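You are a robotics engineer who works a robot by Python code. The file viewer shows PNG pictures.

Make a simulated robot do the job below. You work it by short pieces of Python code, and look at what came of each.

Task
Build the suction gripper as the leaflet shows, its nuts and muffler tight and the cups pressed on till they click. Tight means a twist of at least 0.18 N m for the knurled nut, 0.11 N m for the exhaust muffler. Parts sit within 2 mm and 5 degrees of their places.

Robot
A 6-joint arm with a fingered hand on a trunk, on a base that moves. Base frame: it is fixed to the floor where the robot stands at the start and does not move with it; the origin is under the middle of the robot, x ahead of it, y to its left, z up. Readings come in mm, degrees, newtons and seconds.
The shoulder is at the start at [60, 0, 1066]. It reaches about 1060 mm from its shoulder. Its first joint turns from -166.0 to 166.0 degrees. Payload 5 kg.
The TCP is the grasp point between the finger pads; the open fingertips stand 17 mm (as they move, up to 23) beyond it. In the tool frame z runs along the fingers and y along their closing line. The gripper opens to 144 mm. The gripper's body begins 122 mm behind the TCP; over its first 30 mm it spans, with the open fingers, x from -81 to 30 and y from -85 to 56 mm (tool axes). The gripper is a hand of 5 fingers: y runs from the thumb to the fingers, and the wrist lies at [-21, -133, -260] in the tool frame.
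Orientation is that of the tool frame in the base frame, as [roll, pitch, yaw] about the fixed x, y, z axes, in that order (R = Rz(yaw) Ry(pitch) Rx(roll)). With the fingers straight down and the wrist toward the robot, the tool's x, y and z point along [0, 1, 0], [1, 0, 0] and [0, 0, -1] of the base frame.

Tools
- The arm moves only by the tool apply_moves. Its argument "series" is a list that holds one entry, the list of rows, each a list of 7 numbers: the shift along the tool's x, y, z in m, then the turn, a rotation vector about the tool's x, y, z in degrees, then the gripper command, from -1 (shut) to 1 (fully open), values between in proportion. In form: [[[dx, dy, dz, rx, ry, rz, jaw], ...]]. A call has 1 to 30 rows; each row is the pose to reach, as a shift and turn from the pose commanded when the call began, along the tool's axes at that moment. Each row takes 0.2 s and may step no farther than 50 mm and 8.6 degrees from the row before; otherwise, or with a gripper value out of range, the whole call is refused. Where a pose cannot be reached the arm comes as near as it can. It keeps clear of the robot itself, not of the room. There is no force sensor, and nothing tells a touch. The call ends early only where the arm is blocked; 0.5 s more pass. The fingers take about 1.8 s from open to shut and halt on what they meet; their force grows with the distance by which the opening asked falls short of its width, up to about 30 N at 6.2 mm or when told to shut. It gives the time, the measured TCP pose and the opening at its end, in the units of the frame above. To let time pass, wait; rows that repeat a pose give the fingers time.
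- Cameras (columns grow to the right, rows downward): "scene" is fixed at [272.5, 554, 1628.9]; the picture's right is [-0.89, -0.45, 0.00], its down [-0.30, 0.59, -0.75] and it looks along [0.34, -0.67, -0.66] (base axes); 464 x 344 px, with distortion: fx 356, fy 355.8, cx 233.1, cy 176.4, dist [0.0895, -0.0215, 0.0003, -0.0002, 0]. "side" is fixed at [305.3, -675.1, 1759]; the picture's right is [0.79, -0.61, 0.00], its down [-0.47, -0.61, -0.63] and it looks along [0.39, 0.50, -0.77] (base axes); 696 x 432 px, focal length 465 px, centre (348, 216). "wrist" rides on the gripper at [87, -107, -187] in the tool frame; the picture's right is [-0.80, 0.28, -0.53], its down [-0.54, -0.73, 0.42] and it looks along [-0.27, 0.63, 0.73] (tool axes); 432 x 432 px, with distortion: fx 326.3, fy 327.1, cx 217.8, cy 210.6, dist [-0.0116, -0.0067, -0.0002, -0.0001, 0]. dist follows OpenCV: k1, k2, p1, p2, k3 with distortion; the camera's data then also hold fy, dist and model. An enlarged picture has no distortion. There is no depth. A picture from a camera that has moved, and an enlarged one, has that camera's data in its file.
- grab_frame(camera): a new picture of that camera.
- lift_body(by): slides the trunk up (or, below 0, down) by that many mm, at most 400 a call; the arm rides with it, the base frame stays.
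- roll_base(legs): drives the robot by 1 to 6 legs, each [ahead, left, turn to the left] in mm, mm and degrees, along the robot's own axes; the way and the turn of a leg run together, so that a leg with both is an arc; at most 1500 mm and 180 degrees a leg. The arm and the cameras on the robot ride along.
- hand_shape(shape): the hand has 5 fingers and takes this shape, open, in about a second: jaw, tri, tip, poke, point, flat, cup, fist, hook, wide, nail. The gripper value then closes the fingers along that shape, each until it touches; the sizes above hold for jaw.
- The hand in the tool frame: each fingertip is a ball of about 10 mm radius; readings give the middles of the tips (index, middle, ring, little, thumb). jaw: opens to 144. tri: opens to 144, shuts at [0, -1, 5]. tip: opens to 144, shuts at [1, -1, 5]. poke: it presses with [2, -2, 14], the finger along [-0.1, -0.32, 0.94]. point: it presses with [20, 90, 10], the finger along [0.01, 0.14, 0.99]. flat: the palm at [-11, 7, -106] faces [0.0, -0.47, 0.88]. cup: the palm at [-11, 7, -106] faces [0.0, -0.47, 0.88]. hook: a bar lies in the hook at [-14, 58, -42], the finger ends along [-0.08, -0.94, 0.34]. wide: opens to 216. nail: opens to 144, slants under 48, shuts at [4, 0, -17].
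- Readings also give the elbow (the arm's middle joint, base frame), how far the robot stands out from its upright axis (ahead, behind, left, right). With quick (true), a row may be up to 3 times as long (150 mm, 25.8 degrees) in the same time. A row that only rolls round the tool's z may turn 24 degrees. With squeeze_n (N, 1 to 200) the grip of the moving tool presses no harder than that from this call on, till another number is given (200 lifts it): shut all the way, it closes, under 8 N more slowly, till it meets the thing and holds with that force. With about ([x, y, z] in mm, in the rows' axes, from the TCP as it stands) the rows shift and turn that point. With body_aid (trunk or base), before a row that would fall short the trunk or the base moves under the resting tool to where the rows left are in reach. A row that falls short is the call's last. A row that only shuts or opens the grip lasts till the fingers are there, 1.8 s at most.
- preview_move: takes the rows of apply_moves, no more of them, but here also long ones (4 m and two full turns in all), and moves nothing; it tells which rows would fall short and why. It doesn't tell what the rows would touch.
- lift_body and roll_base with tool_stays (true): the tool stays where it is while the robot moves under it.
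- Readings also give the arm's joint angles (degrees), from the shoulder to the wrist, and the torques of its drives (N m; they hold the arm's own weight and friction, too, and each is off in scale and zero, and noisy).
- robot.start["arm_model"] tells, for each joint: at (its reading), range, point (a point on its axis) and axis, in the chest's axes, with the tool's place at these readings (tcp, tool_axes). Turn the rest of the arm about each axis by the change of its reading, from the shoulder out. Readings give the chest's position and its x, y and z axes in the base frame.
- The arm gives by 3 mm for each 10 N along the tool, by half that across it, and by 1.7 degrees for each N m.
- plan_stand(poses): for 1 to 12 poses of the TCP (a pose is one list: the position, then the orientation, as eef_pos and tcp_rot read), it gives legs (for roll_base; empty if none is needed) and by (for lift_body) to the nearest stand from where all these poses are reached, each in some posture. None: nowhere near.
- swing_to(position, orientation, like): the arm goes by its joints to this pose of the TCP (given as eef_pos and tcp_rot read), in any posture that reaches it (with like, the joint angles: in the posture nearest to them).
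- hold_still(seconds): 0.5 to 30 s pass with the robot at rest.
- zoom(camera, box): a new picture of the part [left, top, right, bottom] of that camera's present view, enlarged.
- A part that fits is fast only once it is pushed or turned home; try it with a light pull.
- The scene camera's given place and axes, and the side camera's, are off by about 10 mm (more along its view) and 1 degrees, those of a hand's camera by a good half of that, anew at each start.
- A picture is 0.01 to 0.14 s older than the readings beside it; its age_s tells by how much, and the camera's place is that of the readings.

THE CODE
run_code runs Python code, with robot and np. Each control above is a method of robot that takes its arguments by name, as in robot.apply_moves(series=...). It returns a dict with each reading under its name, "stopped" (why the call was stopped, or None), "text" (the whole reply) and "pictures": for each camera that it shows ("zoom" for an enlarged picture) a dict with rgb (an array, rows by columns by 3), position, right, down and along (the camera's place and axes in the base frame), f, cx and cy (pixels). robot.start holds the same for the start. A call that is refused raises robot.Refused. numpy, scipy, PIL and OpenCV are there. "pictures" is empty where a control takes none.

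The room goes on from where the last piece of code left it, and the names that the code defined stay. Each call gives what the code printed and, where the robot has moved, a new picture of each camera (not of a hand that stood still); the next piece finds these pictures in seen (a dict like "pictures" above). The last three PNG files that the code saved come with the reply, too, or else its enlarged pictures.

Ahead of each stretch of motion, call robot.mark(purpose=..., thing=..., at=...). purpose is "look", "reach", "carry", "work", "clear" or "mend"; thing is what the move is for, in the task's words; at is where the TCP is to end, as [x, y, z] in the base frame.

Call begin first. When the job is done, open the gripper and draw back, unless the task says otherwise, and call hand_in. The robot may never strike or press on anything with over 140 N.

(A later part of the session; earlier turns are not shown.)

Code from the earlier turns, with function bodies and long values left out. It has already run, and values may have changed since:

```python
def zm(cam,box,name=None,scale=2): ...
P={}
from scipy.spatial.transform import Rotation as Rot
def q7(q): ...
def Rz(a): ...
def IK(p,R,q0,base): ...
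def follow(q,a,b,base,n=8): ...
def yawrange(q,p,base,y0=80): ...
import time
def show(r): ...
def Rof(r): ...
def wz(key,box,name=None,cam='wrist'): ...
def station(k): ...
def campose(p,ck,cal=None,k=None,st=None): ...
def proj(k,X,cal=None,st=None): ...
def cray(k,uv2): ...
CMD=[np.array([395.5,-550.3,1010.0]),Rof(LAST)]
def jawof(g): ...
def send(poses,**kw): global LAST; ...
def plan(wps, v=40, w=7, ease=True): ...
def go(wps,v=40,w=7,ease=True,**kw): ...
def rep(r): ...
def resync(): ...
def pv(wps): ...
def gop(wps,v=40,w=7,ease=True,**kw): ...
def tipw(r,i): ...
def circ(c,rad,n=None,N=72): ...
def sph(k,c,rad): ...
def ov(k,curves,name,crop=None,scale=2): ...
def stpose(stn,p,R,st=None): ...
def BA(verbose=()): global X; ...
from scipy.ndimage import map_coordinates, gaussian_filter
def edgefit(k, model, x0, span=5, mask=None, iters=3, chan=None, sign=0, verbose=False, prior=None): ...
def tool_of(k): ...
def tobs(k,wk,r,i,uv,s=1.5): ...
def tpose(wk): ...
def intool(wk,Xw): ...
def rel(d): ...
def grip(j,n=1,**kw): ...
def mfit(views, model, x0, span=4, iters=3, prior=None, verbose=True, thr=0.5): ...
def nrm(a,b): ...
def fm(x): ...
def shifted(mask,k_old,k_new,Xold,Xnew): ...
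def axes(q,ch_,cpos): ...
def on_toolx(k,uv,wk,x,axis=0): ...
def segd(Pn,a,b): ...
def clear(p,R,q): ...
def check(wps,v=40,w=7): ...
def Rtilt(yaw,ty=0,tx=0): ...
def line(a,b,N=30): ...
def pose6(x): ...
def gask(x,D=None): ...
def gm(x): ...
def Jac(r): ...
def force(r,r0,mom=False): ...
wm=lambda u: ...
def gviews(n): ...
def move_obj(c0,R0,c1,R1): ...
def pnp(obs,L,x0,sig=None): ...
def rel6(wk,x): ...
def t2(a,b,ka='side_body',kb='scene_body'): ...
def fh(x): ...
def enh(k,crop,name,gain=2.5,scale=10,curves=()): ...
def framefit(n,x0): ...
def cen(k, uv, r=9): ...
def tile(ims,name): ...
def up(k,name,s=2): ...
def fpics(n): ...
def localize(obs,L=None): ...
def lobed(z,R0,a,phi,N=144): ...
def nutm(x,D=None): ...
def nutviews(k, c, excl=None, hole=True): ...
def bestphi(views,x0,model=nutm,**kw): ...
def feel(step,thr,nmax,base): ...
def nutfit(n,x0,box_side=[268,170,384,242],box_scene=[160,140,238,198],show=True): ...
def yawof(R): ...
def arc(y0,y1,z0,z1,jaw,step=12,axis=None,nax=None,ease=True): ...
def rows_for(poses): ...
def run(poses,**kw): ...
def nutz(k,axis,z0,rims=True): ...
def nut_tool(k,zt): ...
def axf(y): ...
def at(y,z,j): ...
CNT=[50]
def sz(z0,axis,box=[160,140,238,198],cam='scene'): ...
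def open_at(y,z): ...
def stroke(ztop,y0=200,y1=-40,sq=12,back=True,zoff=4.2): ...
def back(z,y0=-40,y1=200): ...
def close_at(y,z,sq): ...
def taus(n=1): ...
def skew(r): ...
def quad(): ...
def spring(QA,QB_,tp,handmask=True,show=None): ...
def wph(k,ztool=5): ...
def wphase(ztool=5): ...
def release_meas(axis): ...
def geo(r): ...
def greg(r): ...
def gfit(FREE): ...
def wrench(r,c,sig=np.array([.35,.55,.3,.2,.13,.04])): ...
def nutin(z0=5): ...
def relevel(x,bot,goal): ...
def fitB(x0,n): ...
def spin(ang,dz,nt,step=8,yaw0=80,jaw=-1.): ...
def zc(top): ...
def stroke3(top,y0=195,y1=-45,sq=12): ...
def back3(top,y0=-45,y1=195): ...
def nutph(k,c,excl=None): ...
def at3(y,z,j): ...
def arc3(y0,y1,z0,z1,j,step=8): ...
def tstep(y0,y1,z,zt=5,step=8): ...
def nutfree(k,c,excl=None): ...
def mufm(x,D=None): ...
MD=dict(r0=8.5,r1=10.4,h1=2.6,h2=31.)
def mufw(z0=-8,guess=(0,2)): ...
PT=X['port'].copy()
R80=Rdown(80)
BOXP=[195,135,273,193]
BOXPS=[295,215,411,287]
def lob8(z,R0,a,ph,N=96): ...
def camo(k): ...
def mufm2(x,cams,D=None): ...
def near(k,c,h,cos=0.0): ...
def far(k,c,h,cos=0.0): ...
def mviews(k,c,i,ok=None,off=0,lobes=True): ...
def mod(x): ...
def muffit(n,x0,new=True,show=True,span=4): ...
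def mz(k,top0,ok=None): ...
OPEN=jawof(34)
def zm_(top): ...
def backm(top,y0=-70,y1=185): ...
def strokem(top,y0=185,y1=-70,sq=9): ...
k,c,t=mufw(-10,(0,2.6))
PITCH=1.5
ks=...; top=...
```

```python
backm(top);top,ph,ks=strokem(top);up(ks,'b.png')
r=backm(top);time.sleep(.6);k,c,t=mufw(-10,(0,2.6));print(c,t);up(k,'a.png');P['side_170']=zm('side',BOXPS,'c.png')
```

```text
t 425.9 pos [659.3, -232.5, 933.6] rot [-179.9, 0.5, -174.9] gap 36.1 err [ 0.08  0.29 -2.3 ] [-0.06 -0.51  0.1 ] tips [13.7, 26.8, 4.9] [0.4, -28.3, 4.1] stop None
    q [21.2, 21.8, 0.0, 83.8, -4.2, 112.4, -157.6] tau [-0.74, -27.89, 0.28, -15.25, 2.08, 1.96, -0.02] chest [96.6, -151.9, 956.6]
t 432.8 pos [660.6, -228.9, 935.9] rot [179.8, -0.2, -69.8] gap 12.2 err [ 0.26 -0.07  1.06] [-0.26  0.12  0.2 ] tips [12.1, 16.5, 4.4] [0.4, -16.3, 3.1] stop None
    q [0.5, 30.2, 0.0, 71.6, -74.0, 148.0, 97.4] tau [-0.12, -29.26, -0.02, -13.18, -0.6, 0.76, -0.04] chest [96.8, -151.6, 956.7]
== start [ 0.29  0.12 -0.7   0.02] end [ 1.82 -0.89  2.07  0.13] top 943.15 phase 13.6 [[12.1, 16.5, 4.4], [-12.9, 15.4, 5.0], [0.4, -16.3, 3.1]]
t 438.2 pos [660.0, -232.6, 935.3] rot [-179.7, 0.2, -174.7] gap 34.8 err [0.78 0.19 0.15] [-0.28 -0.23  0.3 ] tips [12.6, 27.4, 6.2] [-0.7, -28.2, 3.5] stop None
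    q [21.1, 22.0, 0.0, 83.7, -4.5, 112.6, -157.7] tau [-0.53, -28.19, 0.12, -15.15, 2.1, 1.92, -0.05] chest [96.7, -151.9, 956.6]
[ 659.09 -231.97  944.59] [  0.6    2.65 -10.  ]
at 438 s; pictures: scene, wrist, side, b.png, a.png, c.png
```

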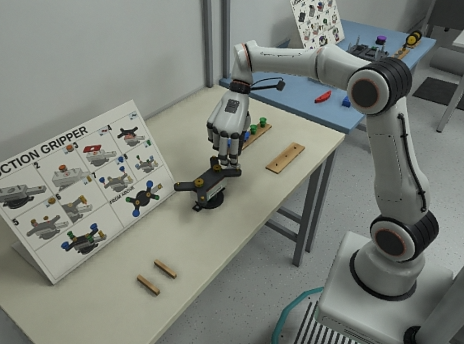

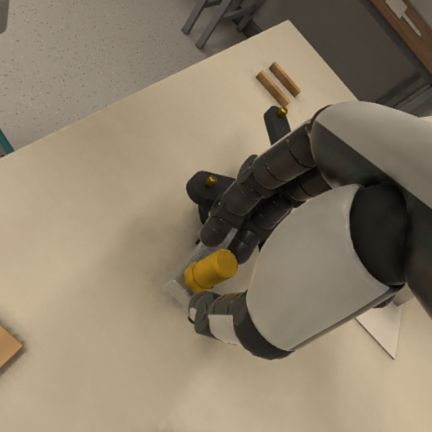

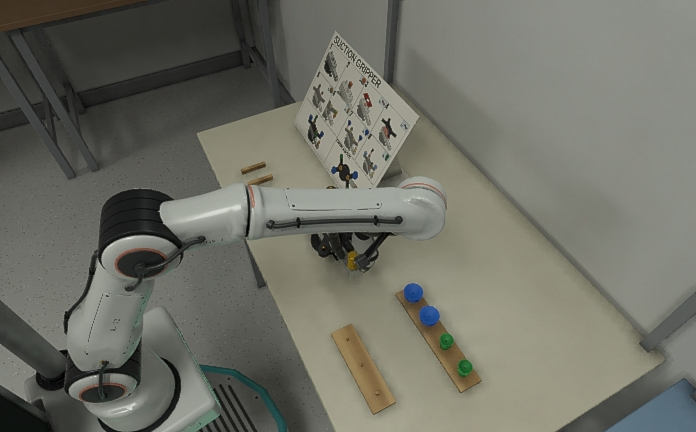

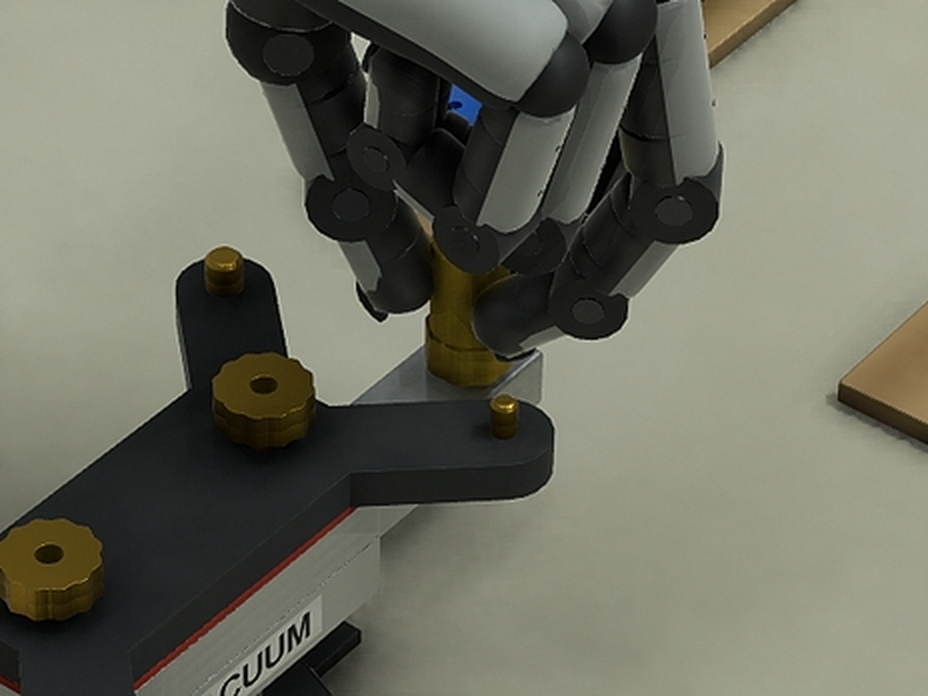

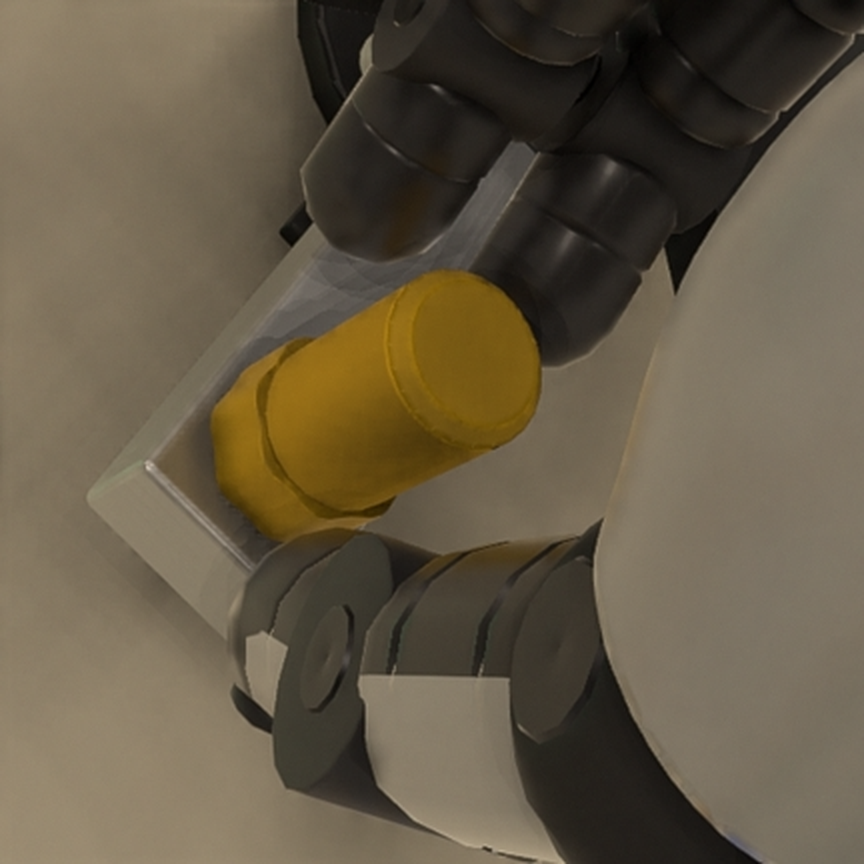

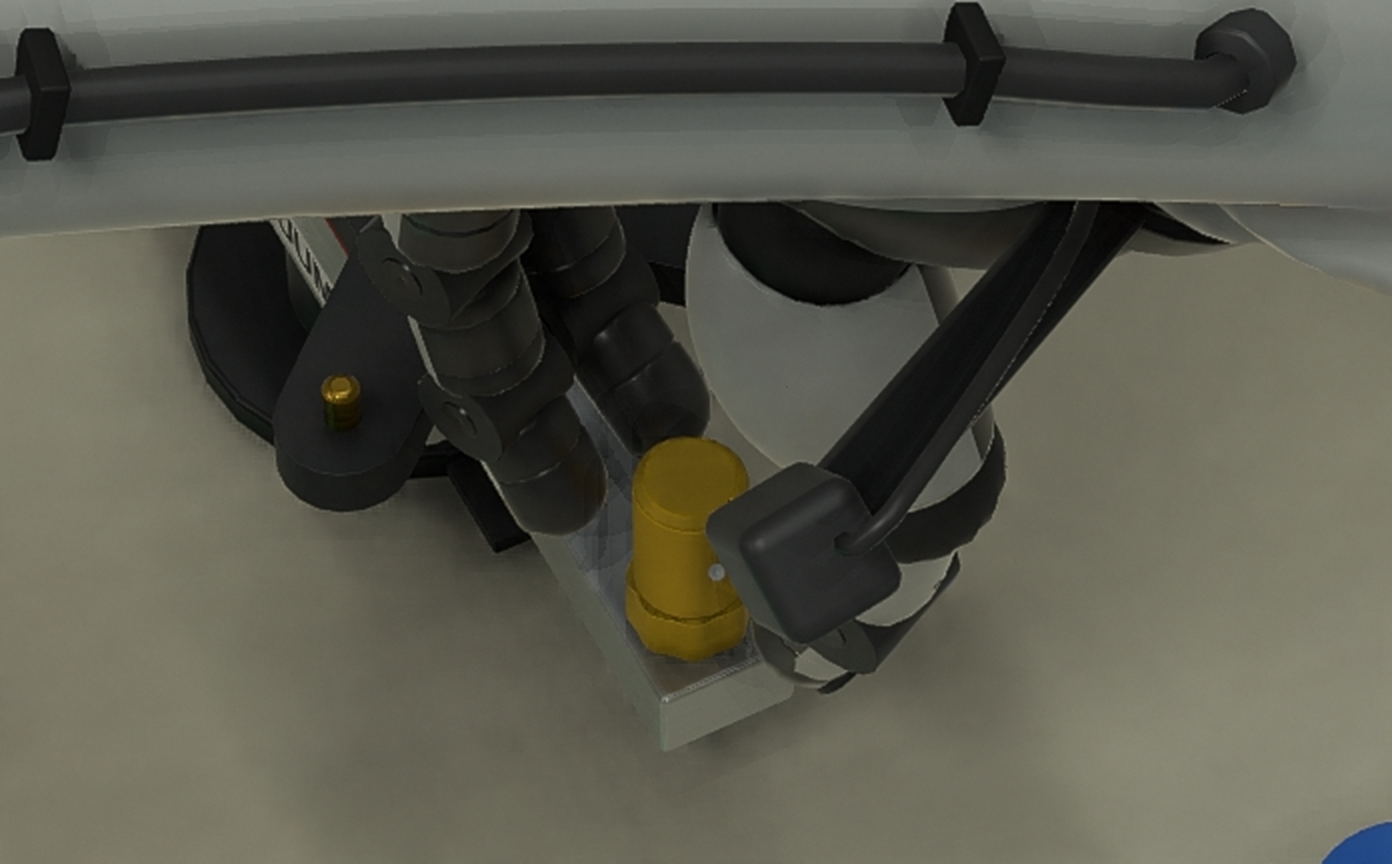

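```python
def mphase():
    CNT[0]+=1;k='side_m%d'%CNT[0];P[k]=zm('side',BOXPS);return k,mz(k,943.1,lambda u:u[:,0]<735)
print(mz('side_170',943.1,lambda u:u[:,0]<735))
z=zm_(943.1)
def mstep(y0,y1):
    r=run(arc(y0,y1,z,z,-1.,8,axis=axf));time.sleep(.3);k,m=mphase()
    print('== yaw',y1,m,np.array(r['fingertips'])[[0,1,4]].tolist(),'W',wrench(r,[*PT[:2],z-7])[0]);return k,r
r=send([at(185,z,-1.)],squeeze_n=16);r=send([at(185,z,-1.)]);print(np.array(r['fingertips'])[[0,1,4]].tolist(),wrench(r,[*PT[:2],z-7])[0],mphase())
k,r=mstep(185,165);up(k,'a.png');wz('w171_a',[150,205,290,345],'b.png')
```

```text
(np.float64(943.08), np.float64(12.7))
[[13.9, 15.5, 5.9], [-13.8, 13.5, 4.8], [-0.4, -16.8, 4.0]] [ 0.02  1.23 -0.42  0.05] ('side_m167', (np.float64(943.05), np.float64(12.9)))
t 441.6 pos [656.3, -232.4, 934.2] rot [179.8, -0.3, 164.9] gap 11.1 err [-1.8   0.65 -0.9 ] [ 0.27  0.24 -0.1 ] tips [12.8, 14.8, 5.8] [-3.9, -16.2, 3.3] stop None
    q [23.5, 15.5, 0.0, 92.9, 7.7, 97.0, -137.3] tau [1.53, -26.89, 0.3, -16.54, 2.07, 0.53, -0.18] chest [96.3, -151.7, 956.6]
== yaw 165 (np.float64(943.07), np.float64(13.5)) [[12.8, 14.8, 5.8], [-12.5, 17.0, 6.8], [-3.9, -16.2, 3.3]] W [-1.99  3.09 -0.03  0.09]
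at 442 s; pictures: scene, wrist, side, a.png, b.png
```

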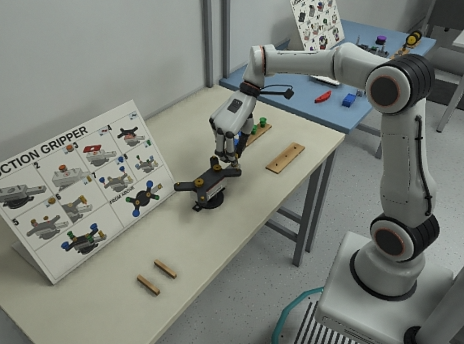

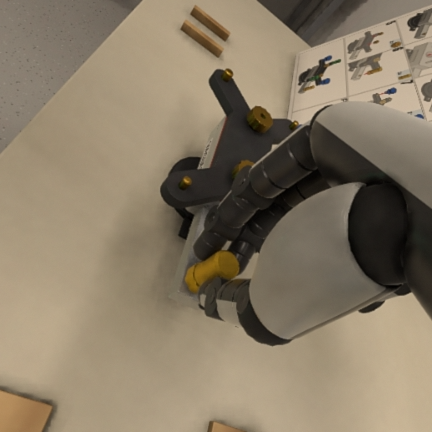

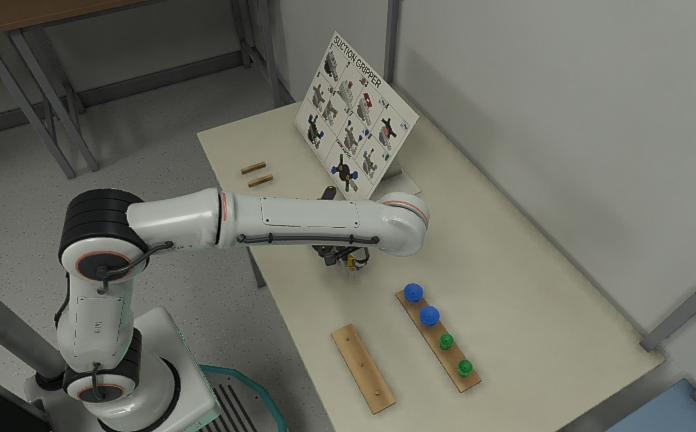

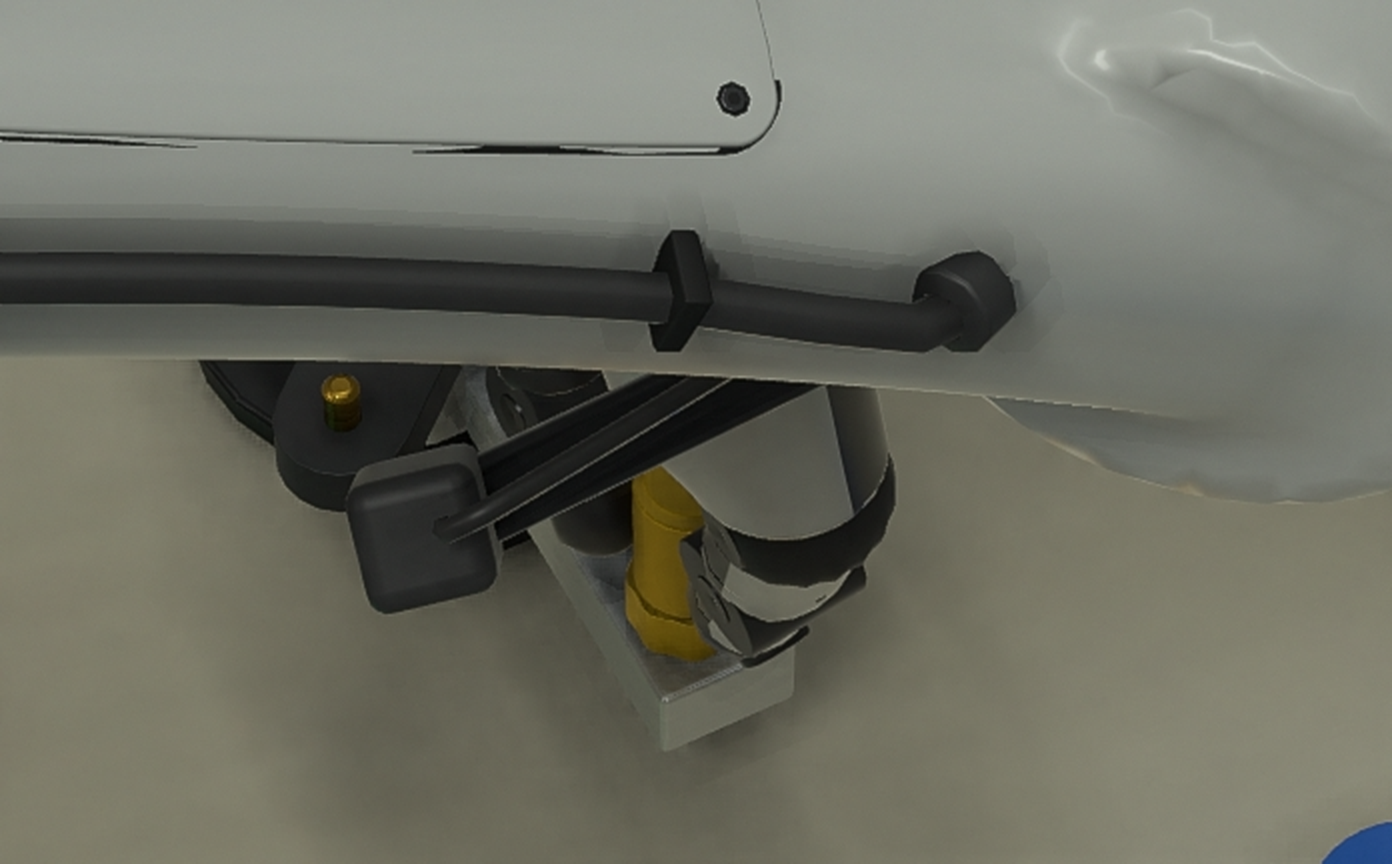

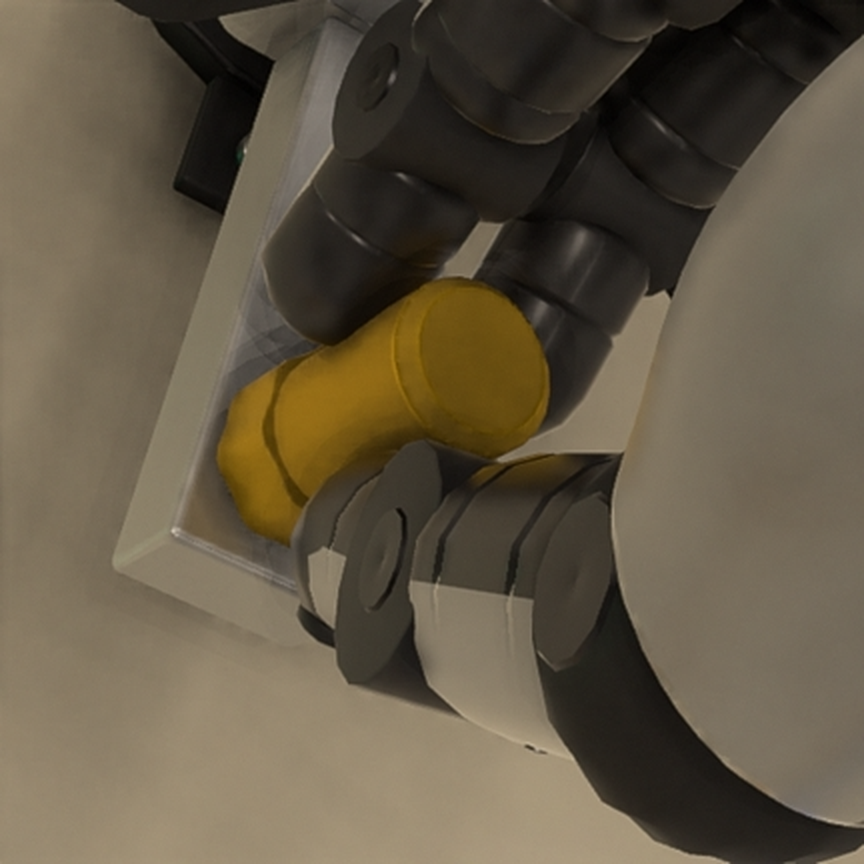

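```python
def mphw(k=None):
    if k is None: CNT[0]+=1;k='w%d_m'%CNT[0];wz(k,[150,205,290,345])
    p,R=tpose(k);img=gaussian_filter(P[k]['rgb'].astype(float),(.7,.7,0));yel=(img[...,0]-img[...,2])/(img.sum(2)+20);best=None
    c00=p+R@np.array([0,2.5,-10+MD['H']]);uc=proj(k,c00)
    for ph in np.arange(0,45,3):
        l=lob8(0,MD['R0'],MD['a'],ph);u0=proj(k,c00+l);d=u0-uc;d/=np.linalg.norm(d,axis=1)[:,None];m=(d@[-.97,.25]>.55)
        for dx in np.arange(-3,3.1,.3):
            for dy in np.arange(-3,3.1,.3):
                u=proj(k,c00+[dx,dy,0]+l[m]);sc=(map_coordinates(yel,(u-.5-d[m]*.7).T[::-1],order=1)-map_coordinates(yel,(u-.5+d[m]*.7).T[::-1],order=1)).mean()
                if best is None or sc>best[0]:best=(sc,dx,dy,ph)
    c=c00+[best[1],best[2],MD['H']];ub=proj(k,c-[0,0,MD['H']])*2
    x=mfit([(k,4,lambda u:((u-ub)@[-.97,.25])>.55*np.linalg.norm(u-ub,axis=1))],lambda x:mufm2([x[0],x[1],c[2],0,0,x[2]],[]),[c[0],c[1],best[3]],span=2,thr=.15,iters=3,verbose=False)
    return k,intool(k,[x[0],x[1],c[2]]),round(x[2]%45,1)
print(mphw('w171_a'))
def mstep(y0,y1):
    r=run(arc(y0,y1,z,z,-1.,8,axis=axf));time.sleep(.3);k,t,ph=mphw()
    print('== yaw',y1,t,ph,np.array(r['fingertips'])[[0,1,4]].tolist(),'W',wrench(r,[*PT[:2],z-7]));return k,r
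r=send([at(165,z,-1.)],squeeze_n=20)
k,r=mstep(165,153);up(k,'a.png');print(mphase())
```

```text
('w171_a', array([ -0.4 ,   2.36, -10.  ]), np.float64(12.9))
t 443.2 pos [656.7, -232.9, 933.1] rot [179.7, -0.1, 153.3] gap 12.8 err [-0.75  0.16 -2.  ] [ 0.31 -0.05  0.3 ] tips [12.8, 14.5, 5.6] [-2.7, -16.2, 2.8] stop None
    q [24.2, 11.0, 0.0, 98.8, 13.8, 87.0, -125.9] tau [1.64, -25.76, 0.47, -16.04, 1.74, 0.92, 0.06] chest [96.7, -151.8, 956.6]
== yaw 153 [ -0.43   2.94 -10.  ] 4.1 [[12.8, 14.5, 5.6], [-11.9, 14.8, 4.4], [-2.7, -16.2, 2.8]] W (array([ 2.02,  2.8 , -1.05,  0.17]), array([0.7 , 0.47, 0.67, 0.06]))
('side_m170', (np.float64(942.92), np.float64(4.4)))
at 443 s; pictures: scene, wrist, side, a.png
```

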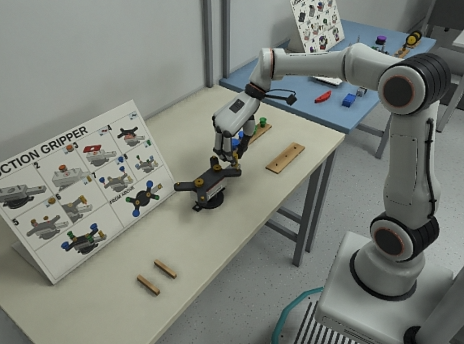

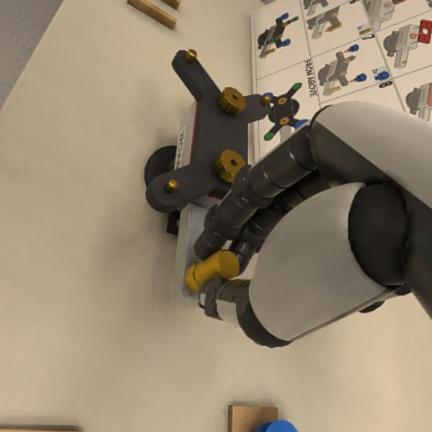

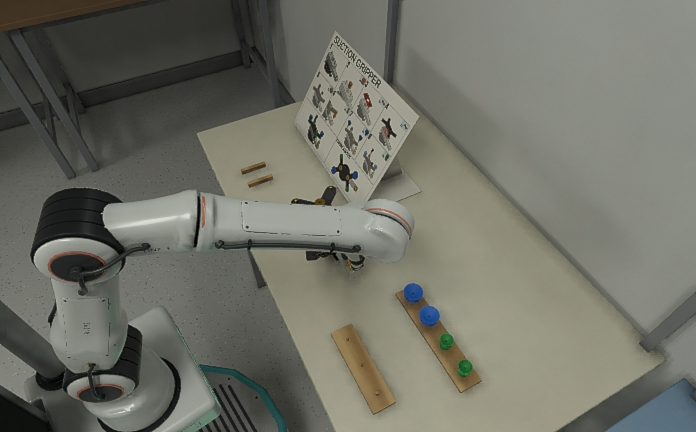

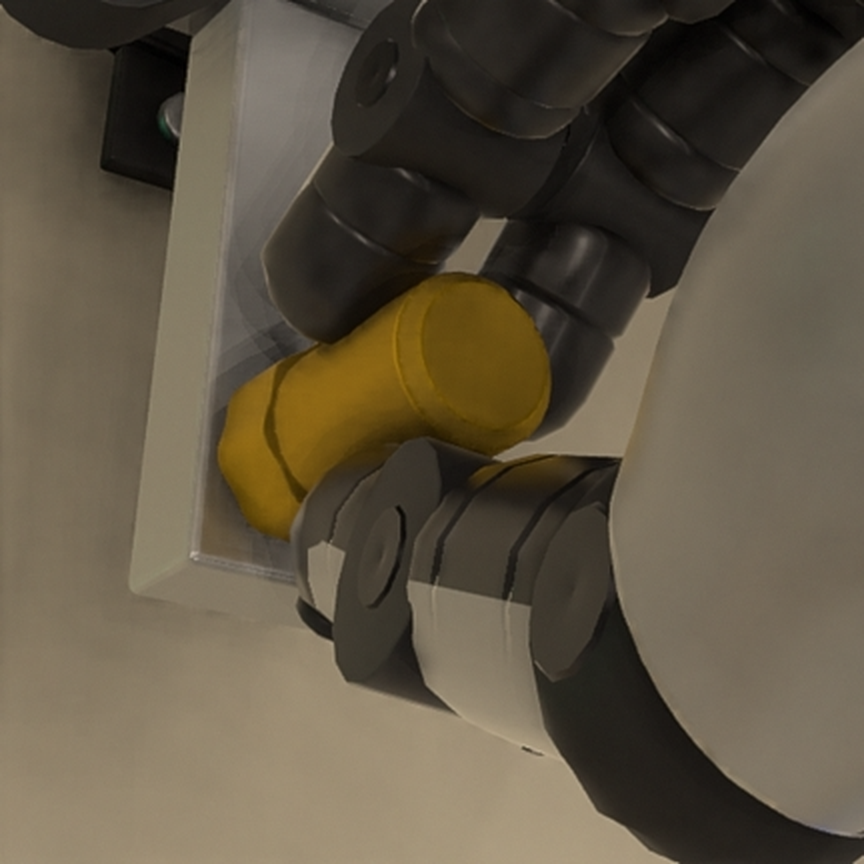

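```python
r=send([at(153,z,-1.)],squeeze_n=22)
k,r=mstep(153,141);up(k,'a.png')
```

```text
t 444.7 pos [655.6, -230.1, 934.1] rot [-180.0, -0.3, 141.2] gap 12.5 err [-1.23  2.87 -1.  ] [0.19 0.23 0.2 ] tips [11.7, 12.2, 5.6] [9.7, -12.2, 2.4] stop None
    q [24.1, 6.5, 0.0, 104.3, 18.4, 77.1, -113.6] tau [2.72, -25.02, 0.34, -20.0, 1.89, -0.95, -0.19] chest [95.3, -151.1, 955.8]
== yaw 141 [  0.44   0.75 -10.  ] 15.6 [[11.7, 12.2, 5.6], [-11.6, 16.3, 4.9], [9.7, -12.2, 2.4]] W (array([-3.44,  6.21, -3.05,  0.26]), array([0.74, 0.46, 0.68, 0.06]))
at 445 s; pictures: scene, wrist, side, a.png
```

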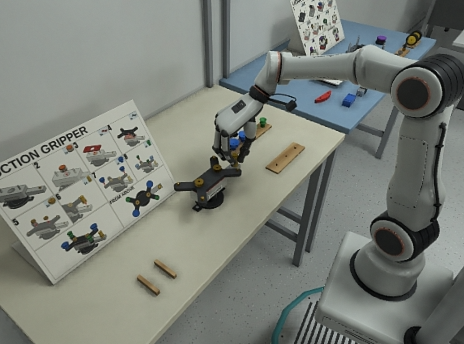

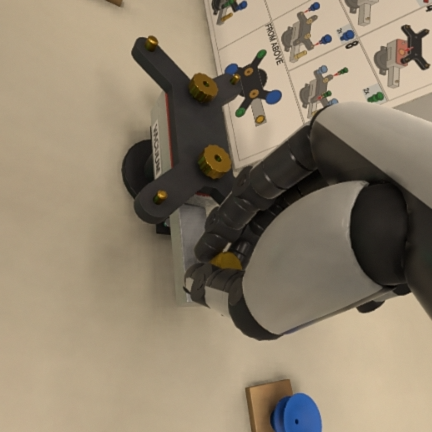

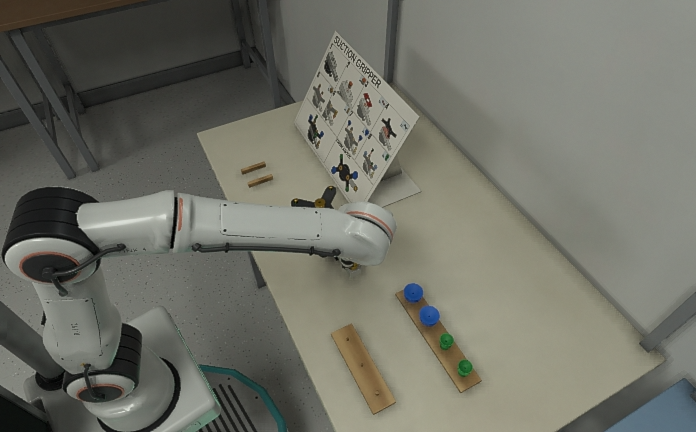

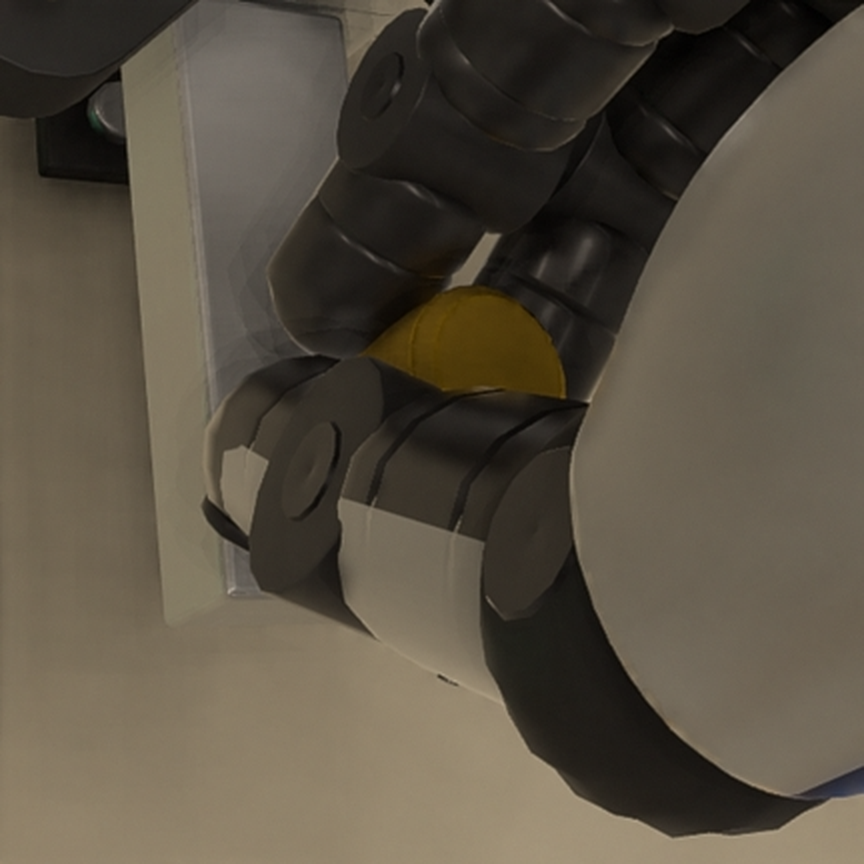

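```python
r=send([at(141,z,jawof(40))]);time.sleep(.8);k,t,ph=mphw();print(t,ph);up(k,'a.png')
print(proj('scene_101',X['b1']),P['scene_101']['cx'],P['scene_101']['f'])
P['scene_172']=zm('scene',[212,108,290,166],'b.png');P['side_172']=zm('side',[370,272,486,344],'c.png');P['side_173']=zm('side',[400,320,516,392])
```

```text
[  0.2    2.18 -10.  ] 4.4
[-99.59 143.05] -101.1 2133.2
at 450 s; pictures: scene, wrist, side, a.png, b.png, c.png
```

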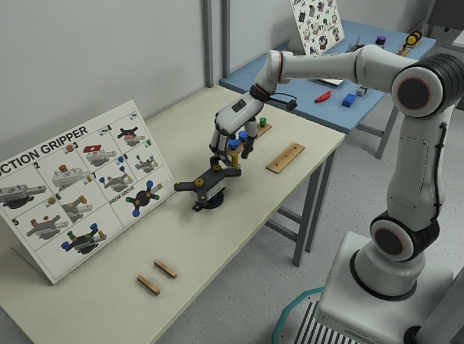

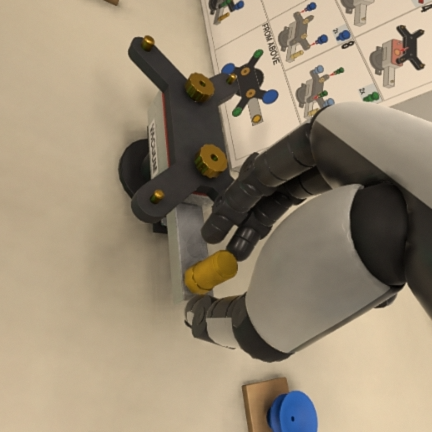

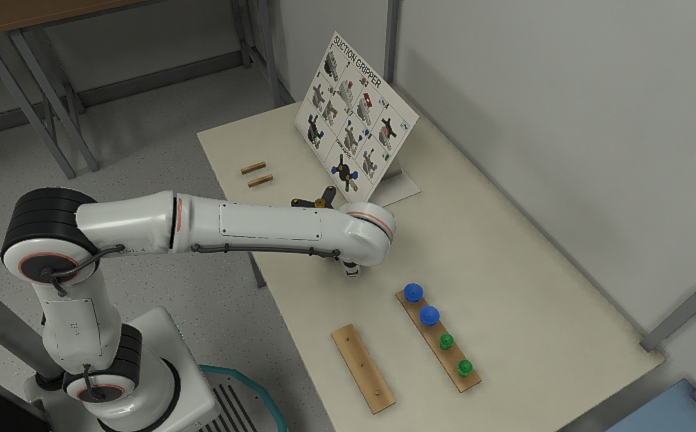

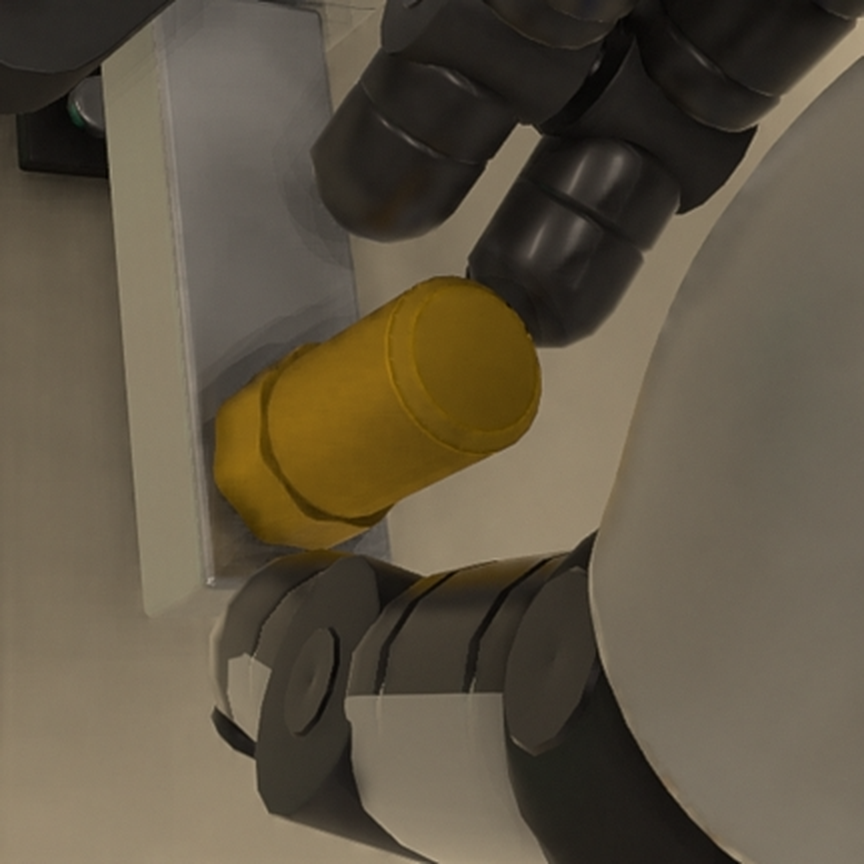

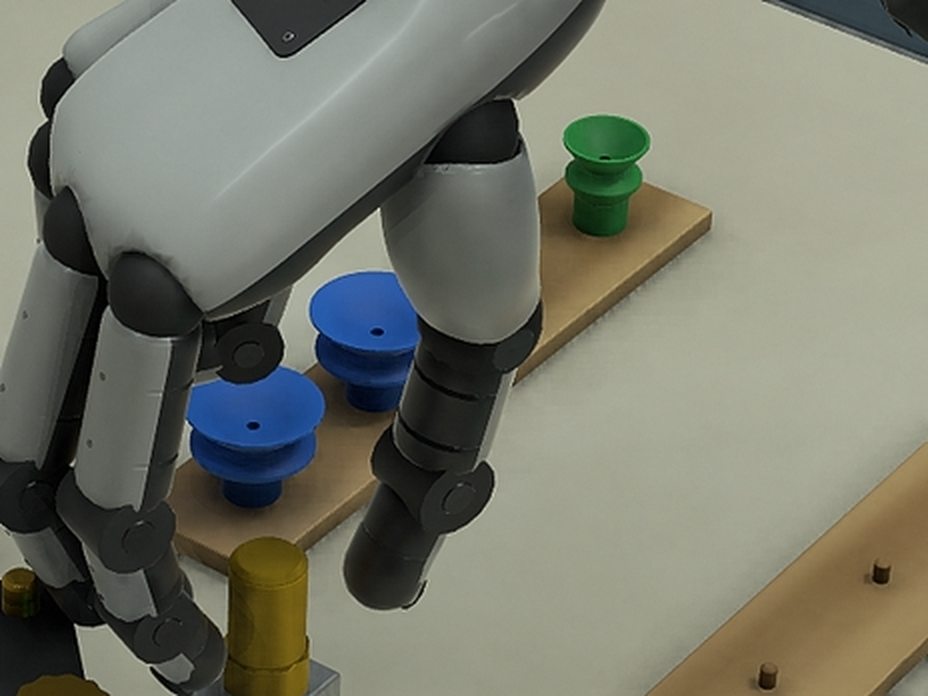

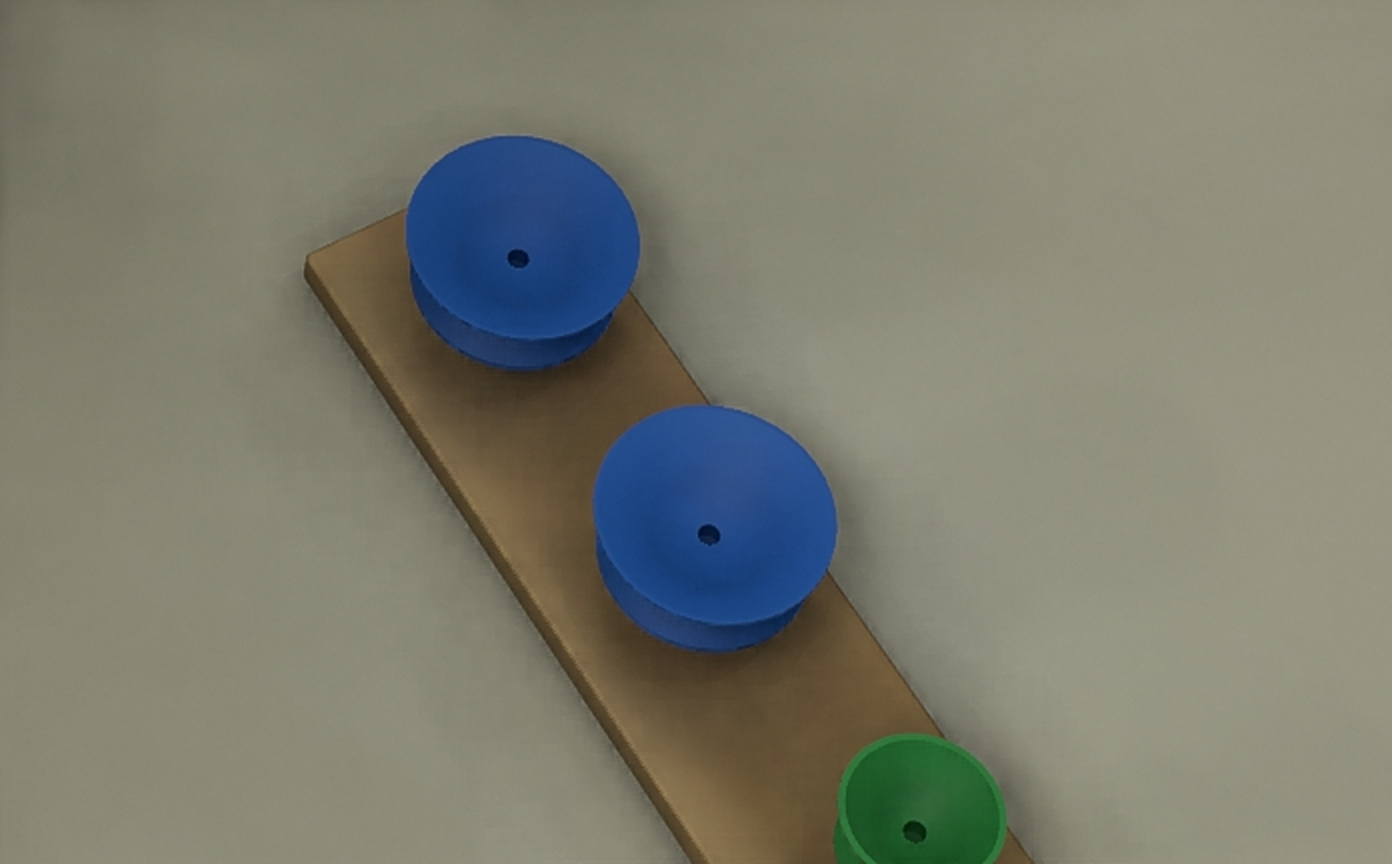

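```python
def cupm(x,D):
    c=np.array(x[:3]);R=Rot.from_rotvec(np.radians([x[3],x[4],0])).as_matrix()
    return [c+l@R.T for l in (circ([0,0,0],D['rl'],N=72),circ([0,0,-D['hr']],D['rr'],N=72),circ([0,0,-D['H']],D['rn'],N=48),circ([0,0,-D['hh']],2.,N=24))]
def fitdims(c,D0,vs):
    def mod(x): return cupm([*x[:3],0,0],dict(rl=x[3],rr=x[4],hr=x[5],rn=x[6],H=x[7],hh=x[8]))
    x=mfit(vs,mod,[*c,D0['rl'],D0['rr'],D0['hr'],D0['rn'],D0['H'],D0['hh']],span=4,thr=.15,iters=5,prior=lambda x:np.r_[(x[2]-x[7]-855.6)*3]);print(x)
    return x,dict(rl=x[3],rr=x[4],hr=x[5],rn=x[6],H=x[7],hh=x[8])
c=X['b1'];D0=dict(rl=20.75,rr=19.3,hr=13,rn=9,H=32,hh=7.4)
vs=[('scene_172',0,lambda u:u[:,0]>196),('scene_172',1,near('scene_172',c,13,0)),('scene_172',2,near('scene_172',c,32,0.1)),('side_172',0,None),('side_172',1,near('side_172',c,13,0.2)),('side_172',3,None),('scene_172',3,None)]
xb,DB=fitdims(c,D0,vs);ov('scene_172',cupm([*xb[:3],0,0],DB),'a.png',(170,350,350,530),8)
c=X['g2'];D0=dict(rl=14.2,rr=12.8,hr=13,rn=9,H=32,hh=7.4)
vs=[('scene_172',0,None),('scene_172',1,near('scene_172',c,13,0)),('scene_172',2,near('scene_172',c,32,0.1)),('side_173',0,None),('side_173',1,near('side_173',c,13,0.2)),('side_173',3,None)]
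xg,DG=fitdims(c,D0,vs);ov('scene_172',cupm([*xg[:3],0,0],DG),'b.png',(530,100,680,250),10);ov('side_173',cupm([*xg[:3],0,0],DG),'c.png')
```

```text
[('scene_172', 0, 47, 0.2), ('scene_172', 1, 39, 0.01), ('scene_172', 2, 21, 0.01), ('side_172', 0, 72, 0.2), ('side_172', 1, 32, 0.2), ('side_172', 3, 24, 0.21), ('scene_172', 3, 24, 0.21)]
[ 726.96 -356.66  887.78   20.99   18.75   15.03    8.58   32.14    7.89]
[('scene_172', 0, 71, 0.19), ('scene_172', 1, 35, 0.2), ('scene_172', 2, 21, 0.2), ('side_173', 0, 72, 0.05), ('side_173', 1, 30, 0.22), ('side_173', 3, 24, 0.19)]
[ 695.35 -539.93  887.57   13.96   12.6    13.46    8.64   31.92    7.88]
at 450 s; pictures: a.png, b.png, c.png
```

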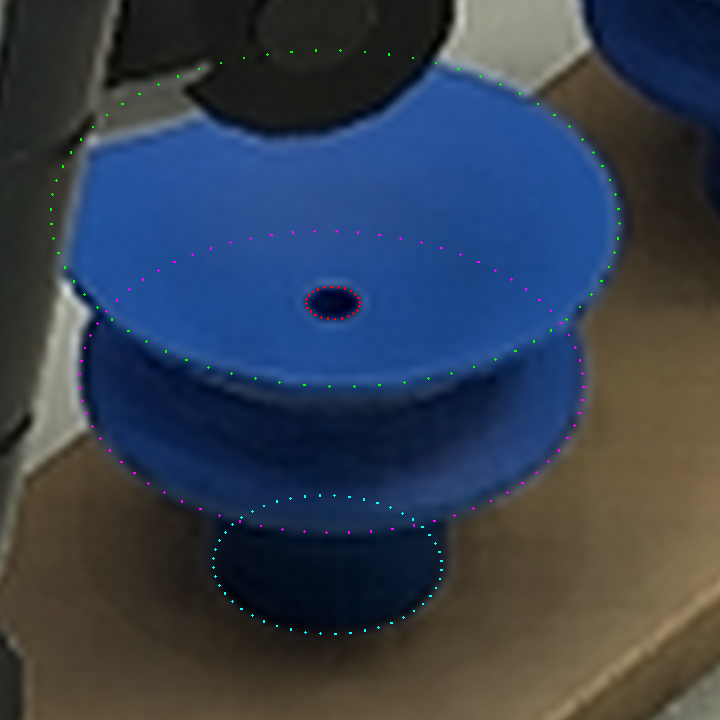

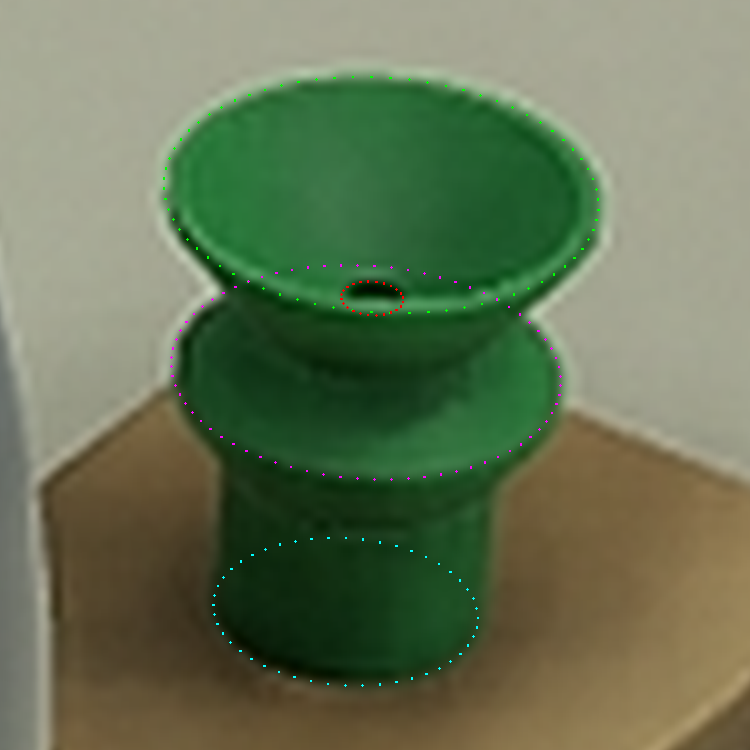

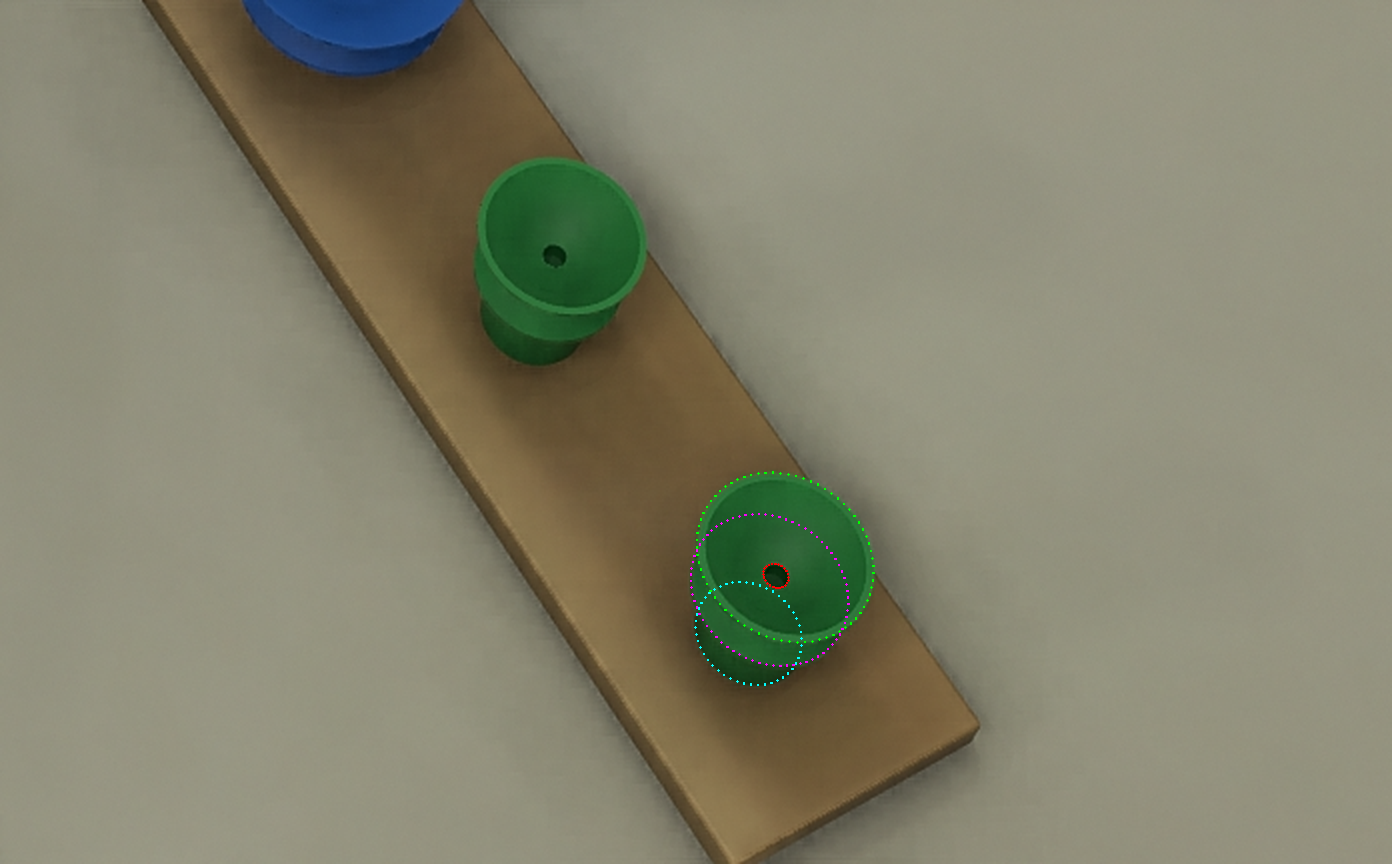

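```python
robot.mark(purpose="reach",thing="first blue cup",at=[726,-356,884])
C=np.array([727,-356.7,887.7]);CAX=np.array([0,1.0,0]);tg=np.r_[C[:2],884.7]-R80@CAX
wps=[(CMD[0]+[0,0,36],135,None),([695,-300,975],104,jawof(58)),(tg+[-2,4,52],83,None),(tg+[0,0,24],80,None),(tg,80,None)]
check(wps);r=gop(wps,v=35);time.sleep(1)
WB=[140,195,300,355]
wz('w180_a',WB,'a.png');P['scene_180']=zm('scene',[212,108,290,166],'b.png')
P['scene_181']=zm('scene',[168,142,246,200]);P['side_181']=zm('side',[272,180,388,252]);P['side_182']=zm('side',[282,205,398,277],'c.png');print(r['fingertips'])
```

```text
min {'wrist': 350, 'fore': 350, 'palm': 190, 'cam': 255, 'fing': 143, 'wall': 309} end {'wrist': 350, 'fore': 350, 'palm': 247, 'cam': 255, 'fing': 245, 'wall': 309} [ 25.   9. 108.  11.  32. -38.] 0.0
t 453.9 pos [723.5, -356.6, 882.8] rot [-180.0, 0.3, 80.2] gap 57.1 err [-2.52 -0.07 -1.9 ] [-0.3   0.05  0.2 ] tips [11.8, 39.6, 5.8] [0.5, -41.1, 3.9] stop None
    q [24.6, 9.4, 0.0, 108.1, 11.1, 32.3, -37.8] tau [-0.46, -25.21, 0.42, -17.49, 0.5, -1.63, -0.01] chest [95.4, -151.0, 955.3]
[[11.8, 39.6, 5.8], [-11.8, 38.9, 4.6], [-35.5, -9.9, -78.7], [-52.6, -11.5, -87.3], [0.5, -41.1, 3.9]]
at 454 s; pictures: scene, wrist, side, a.png, b.png, c.png
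```

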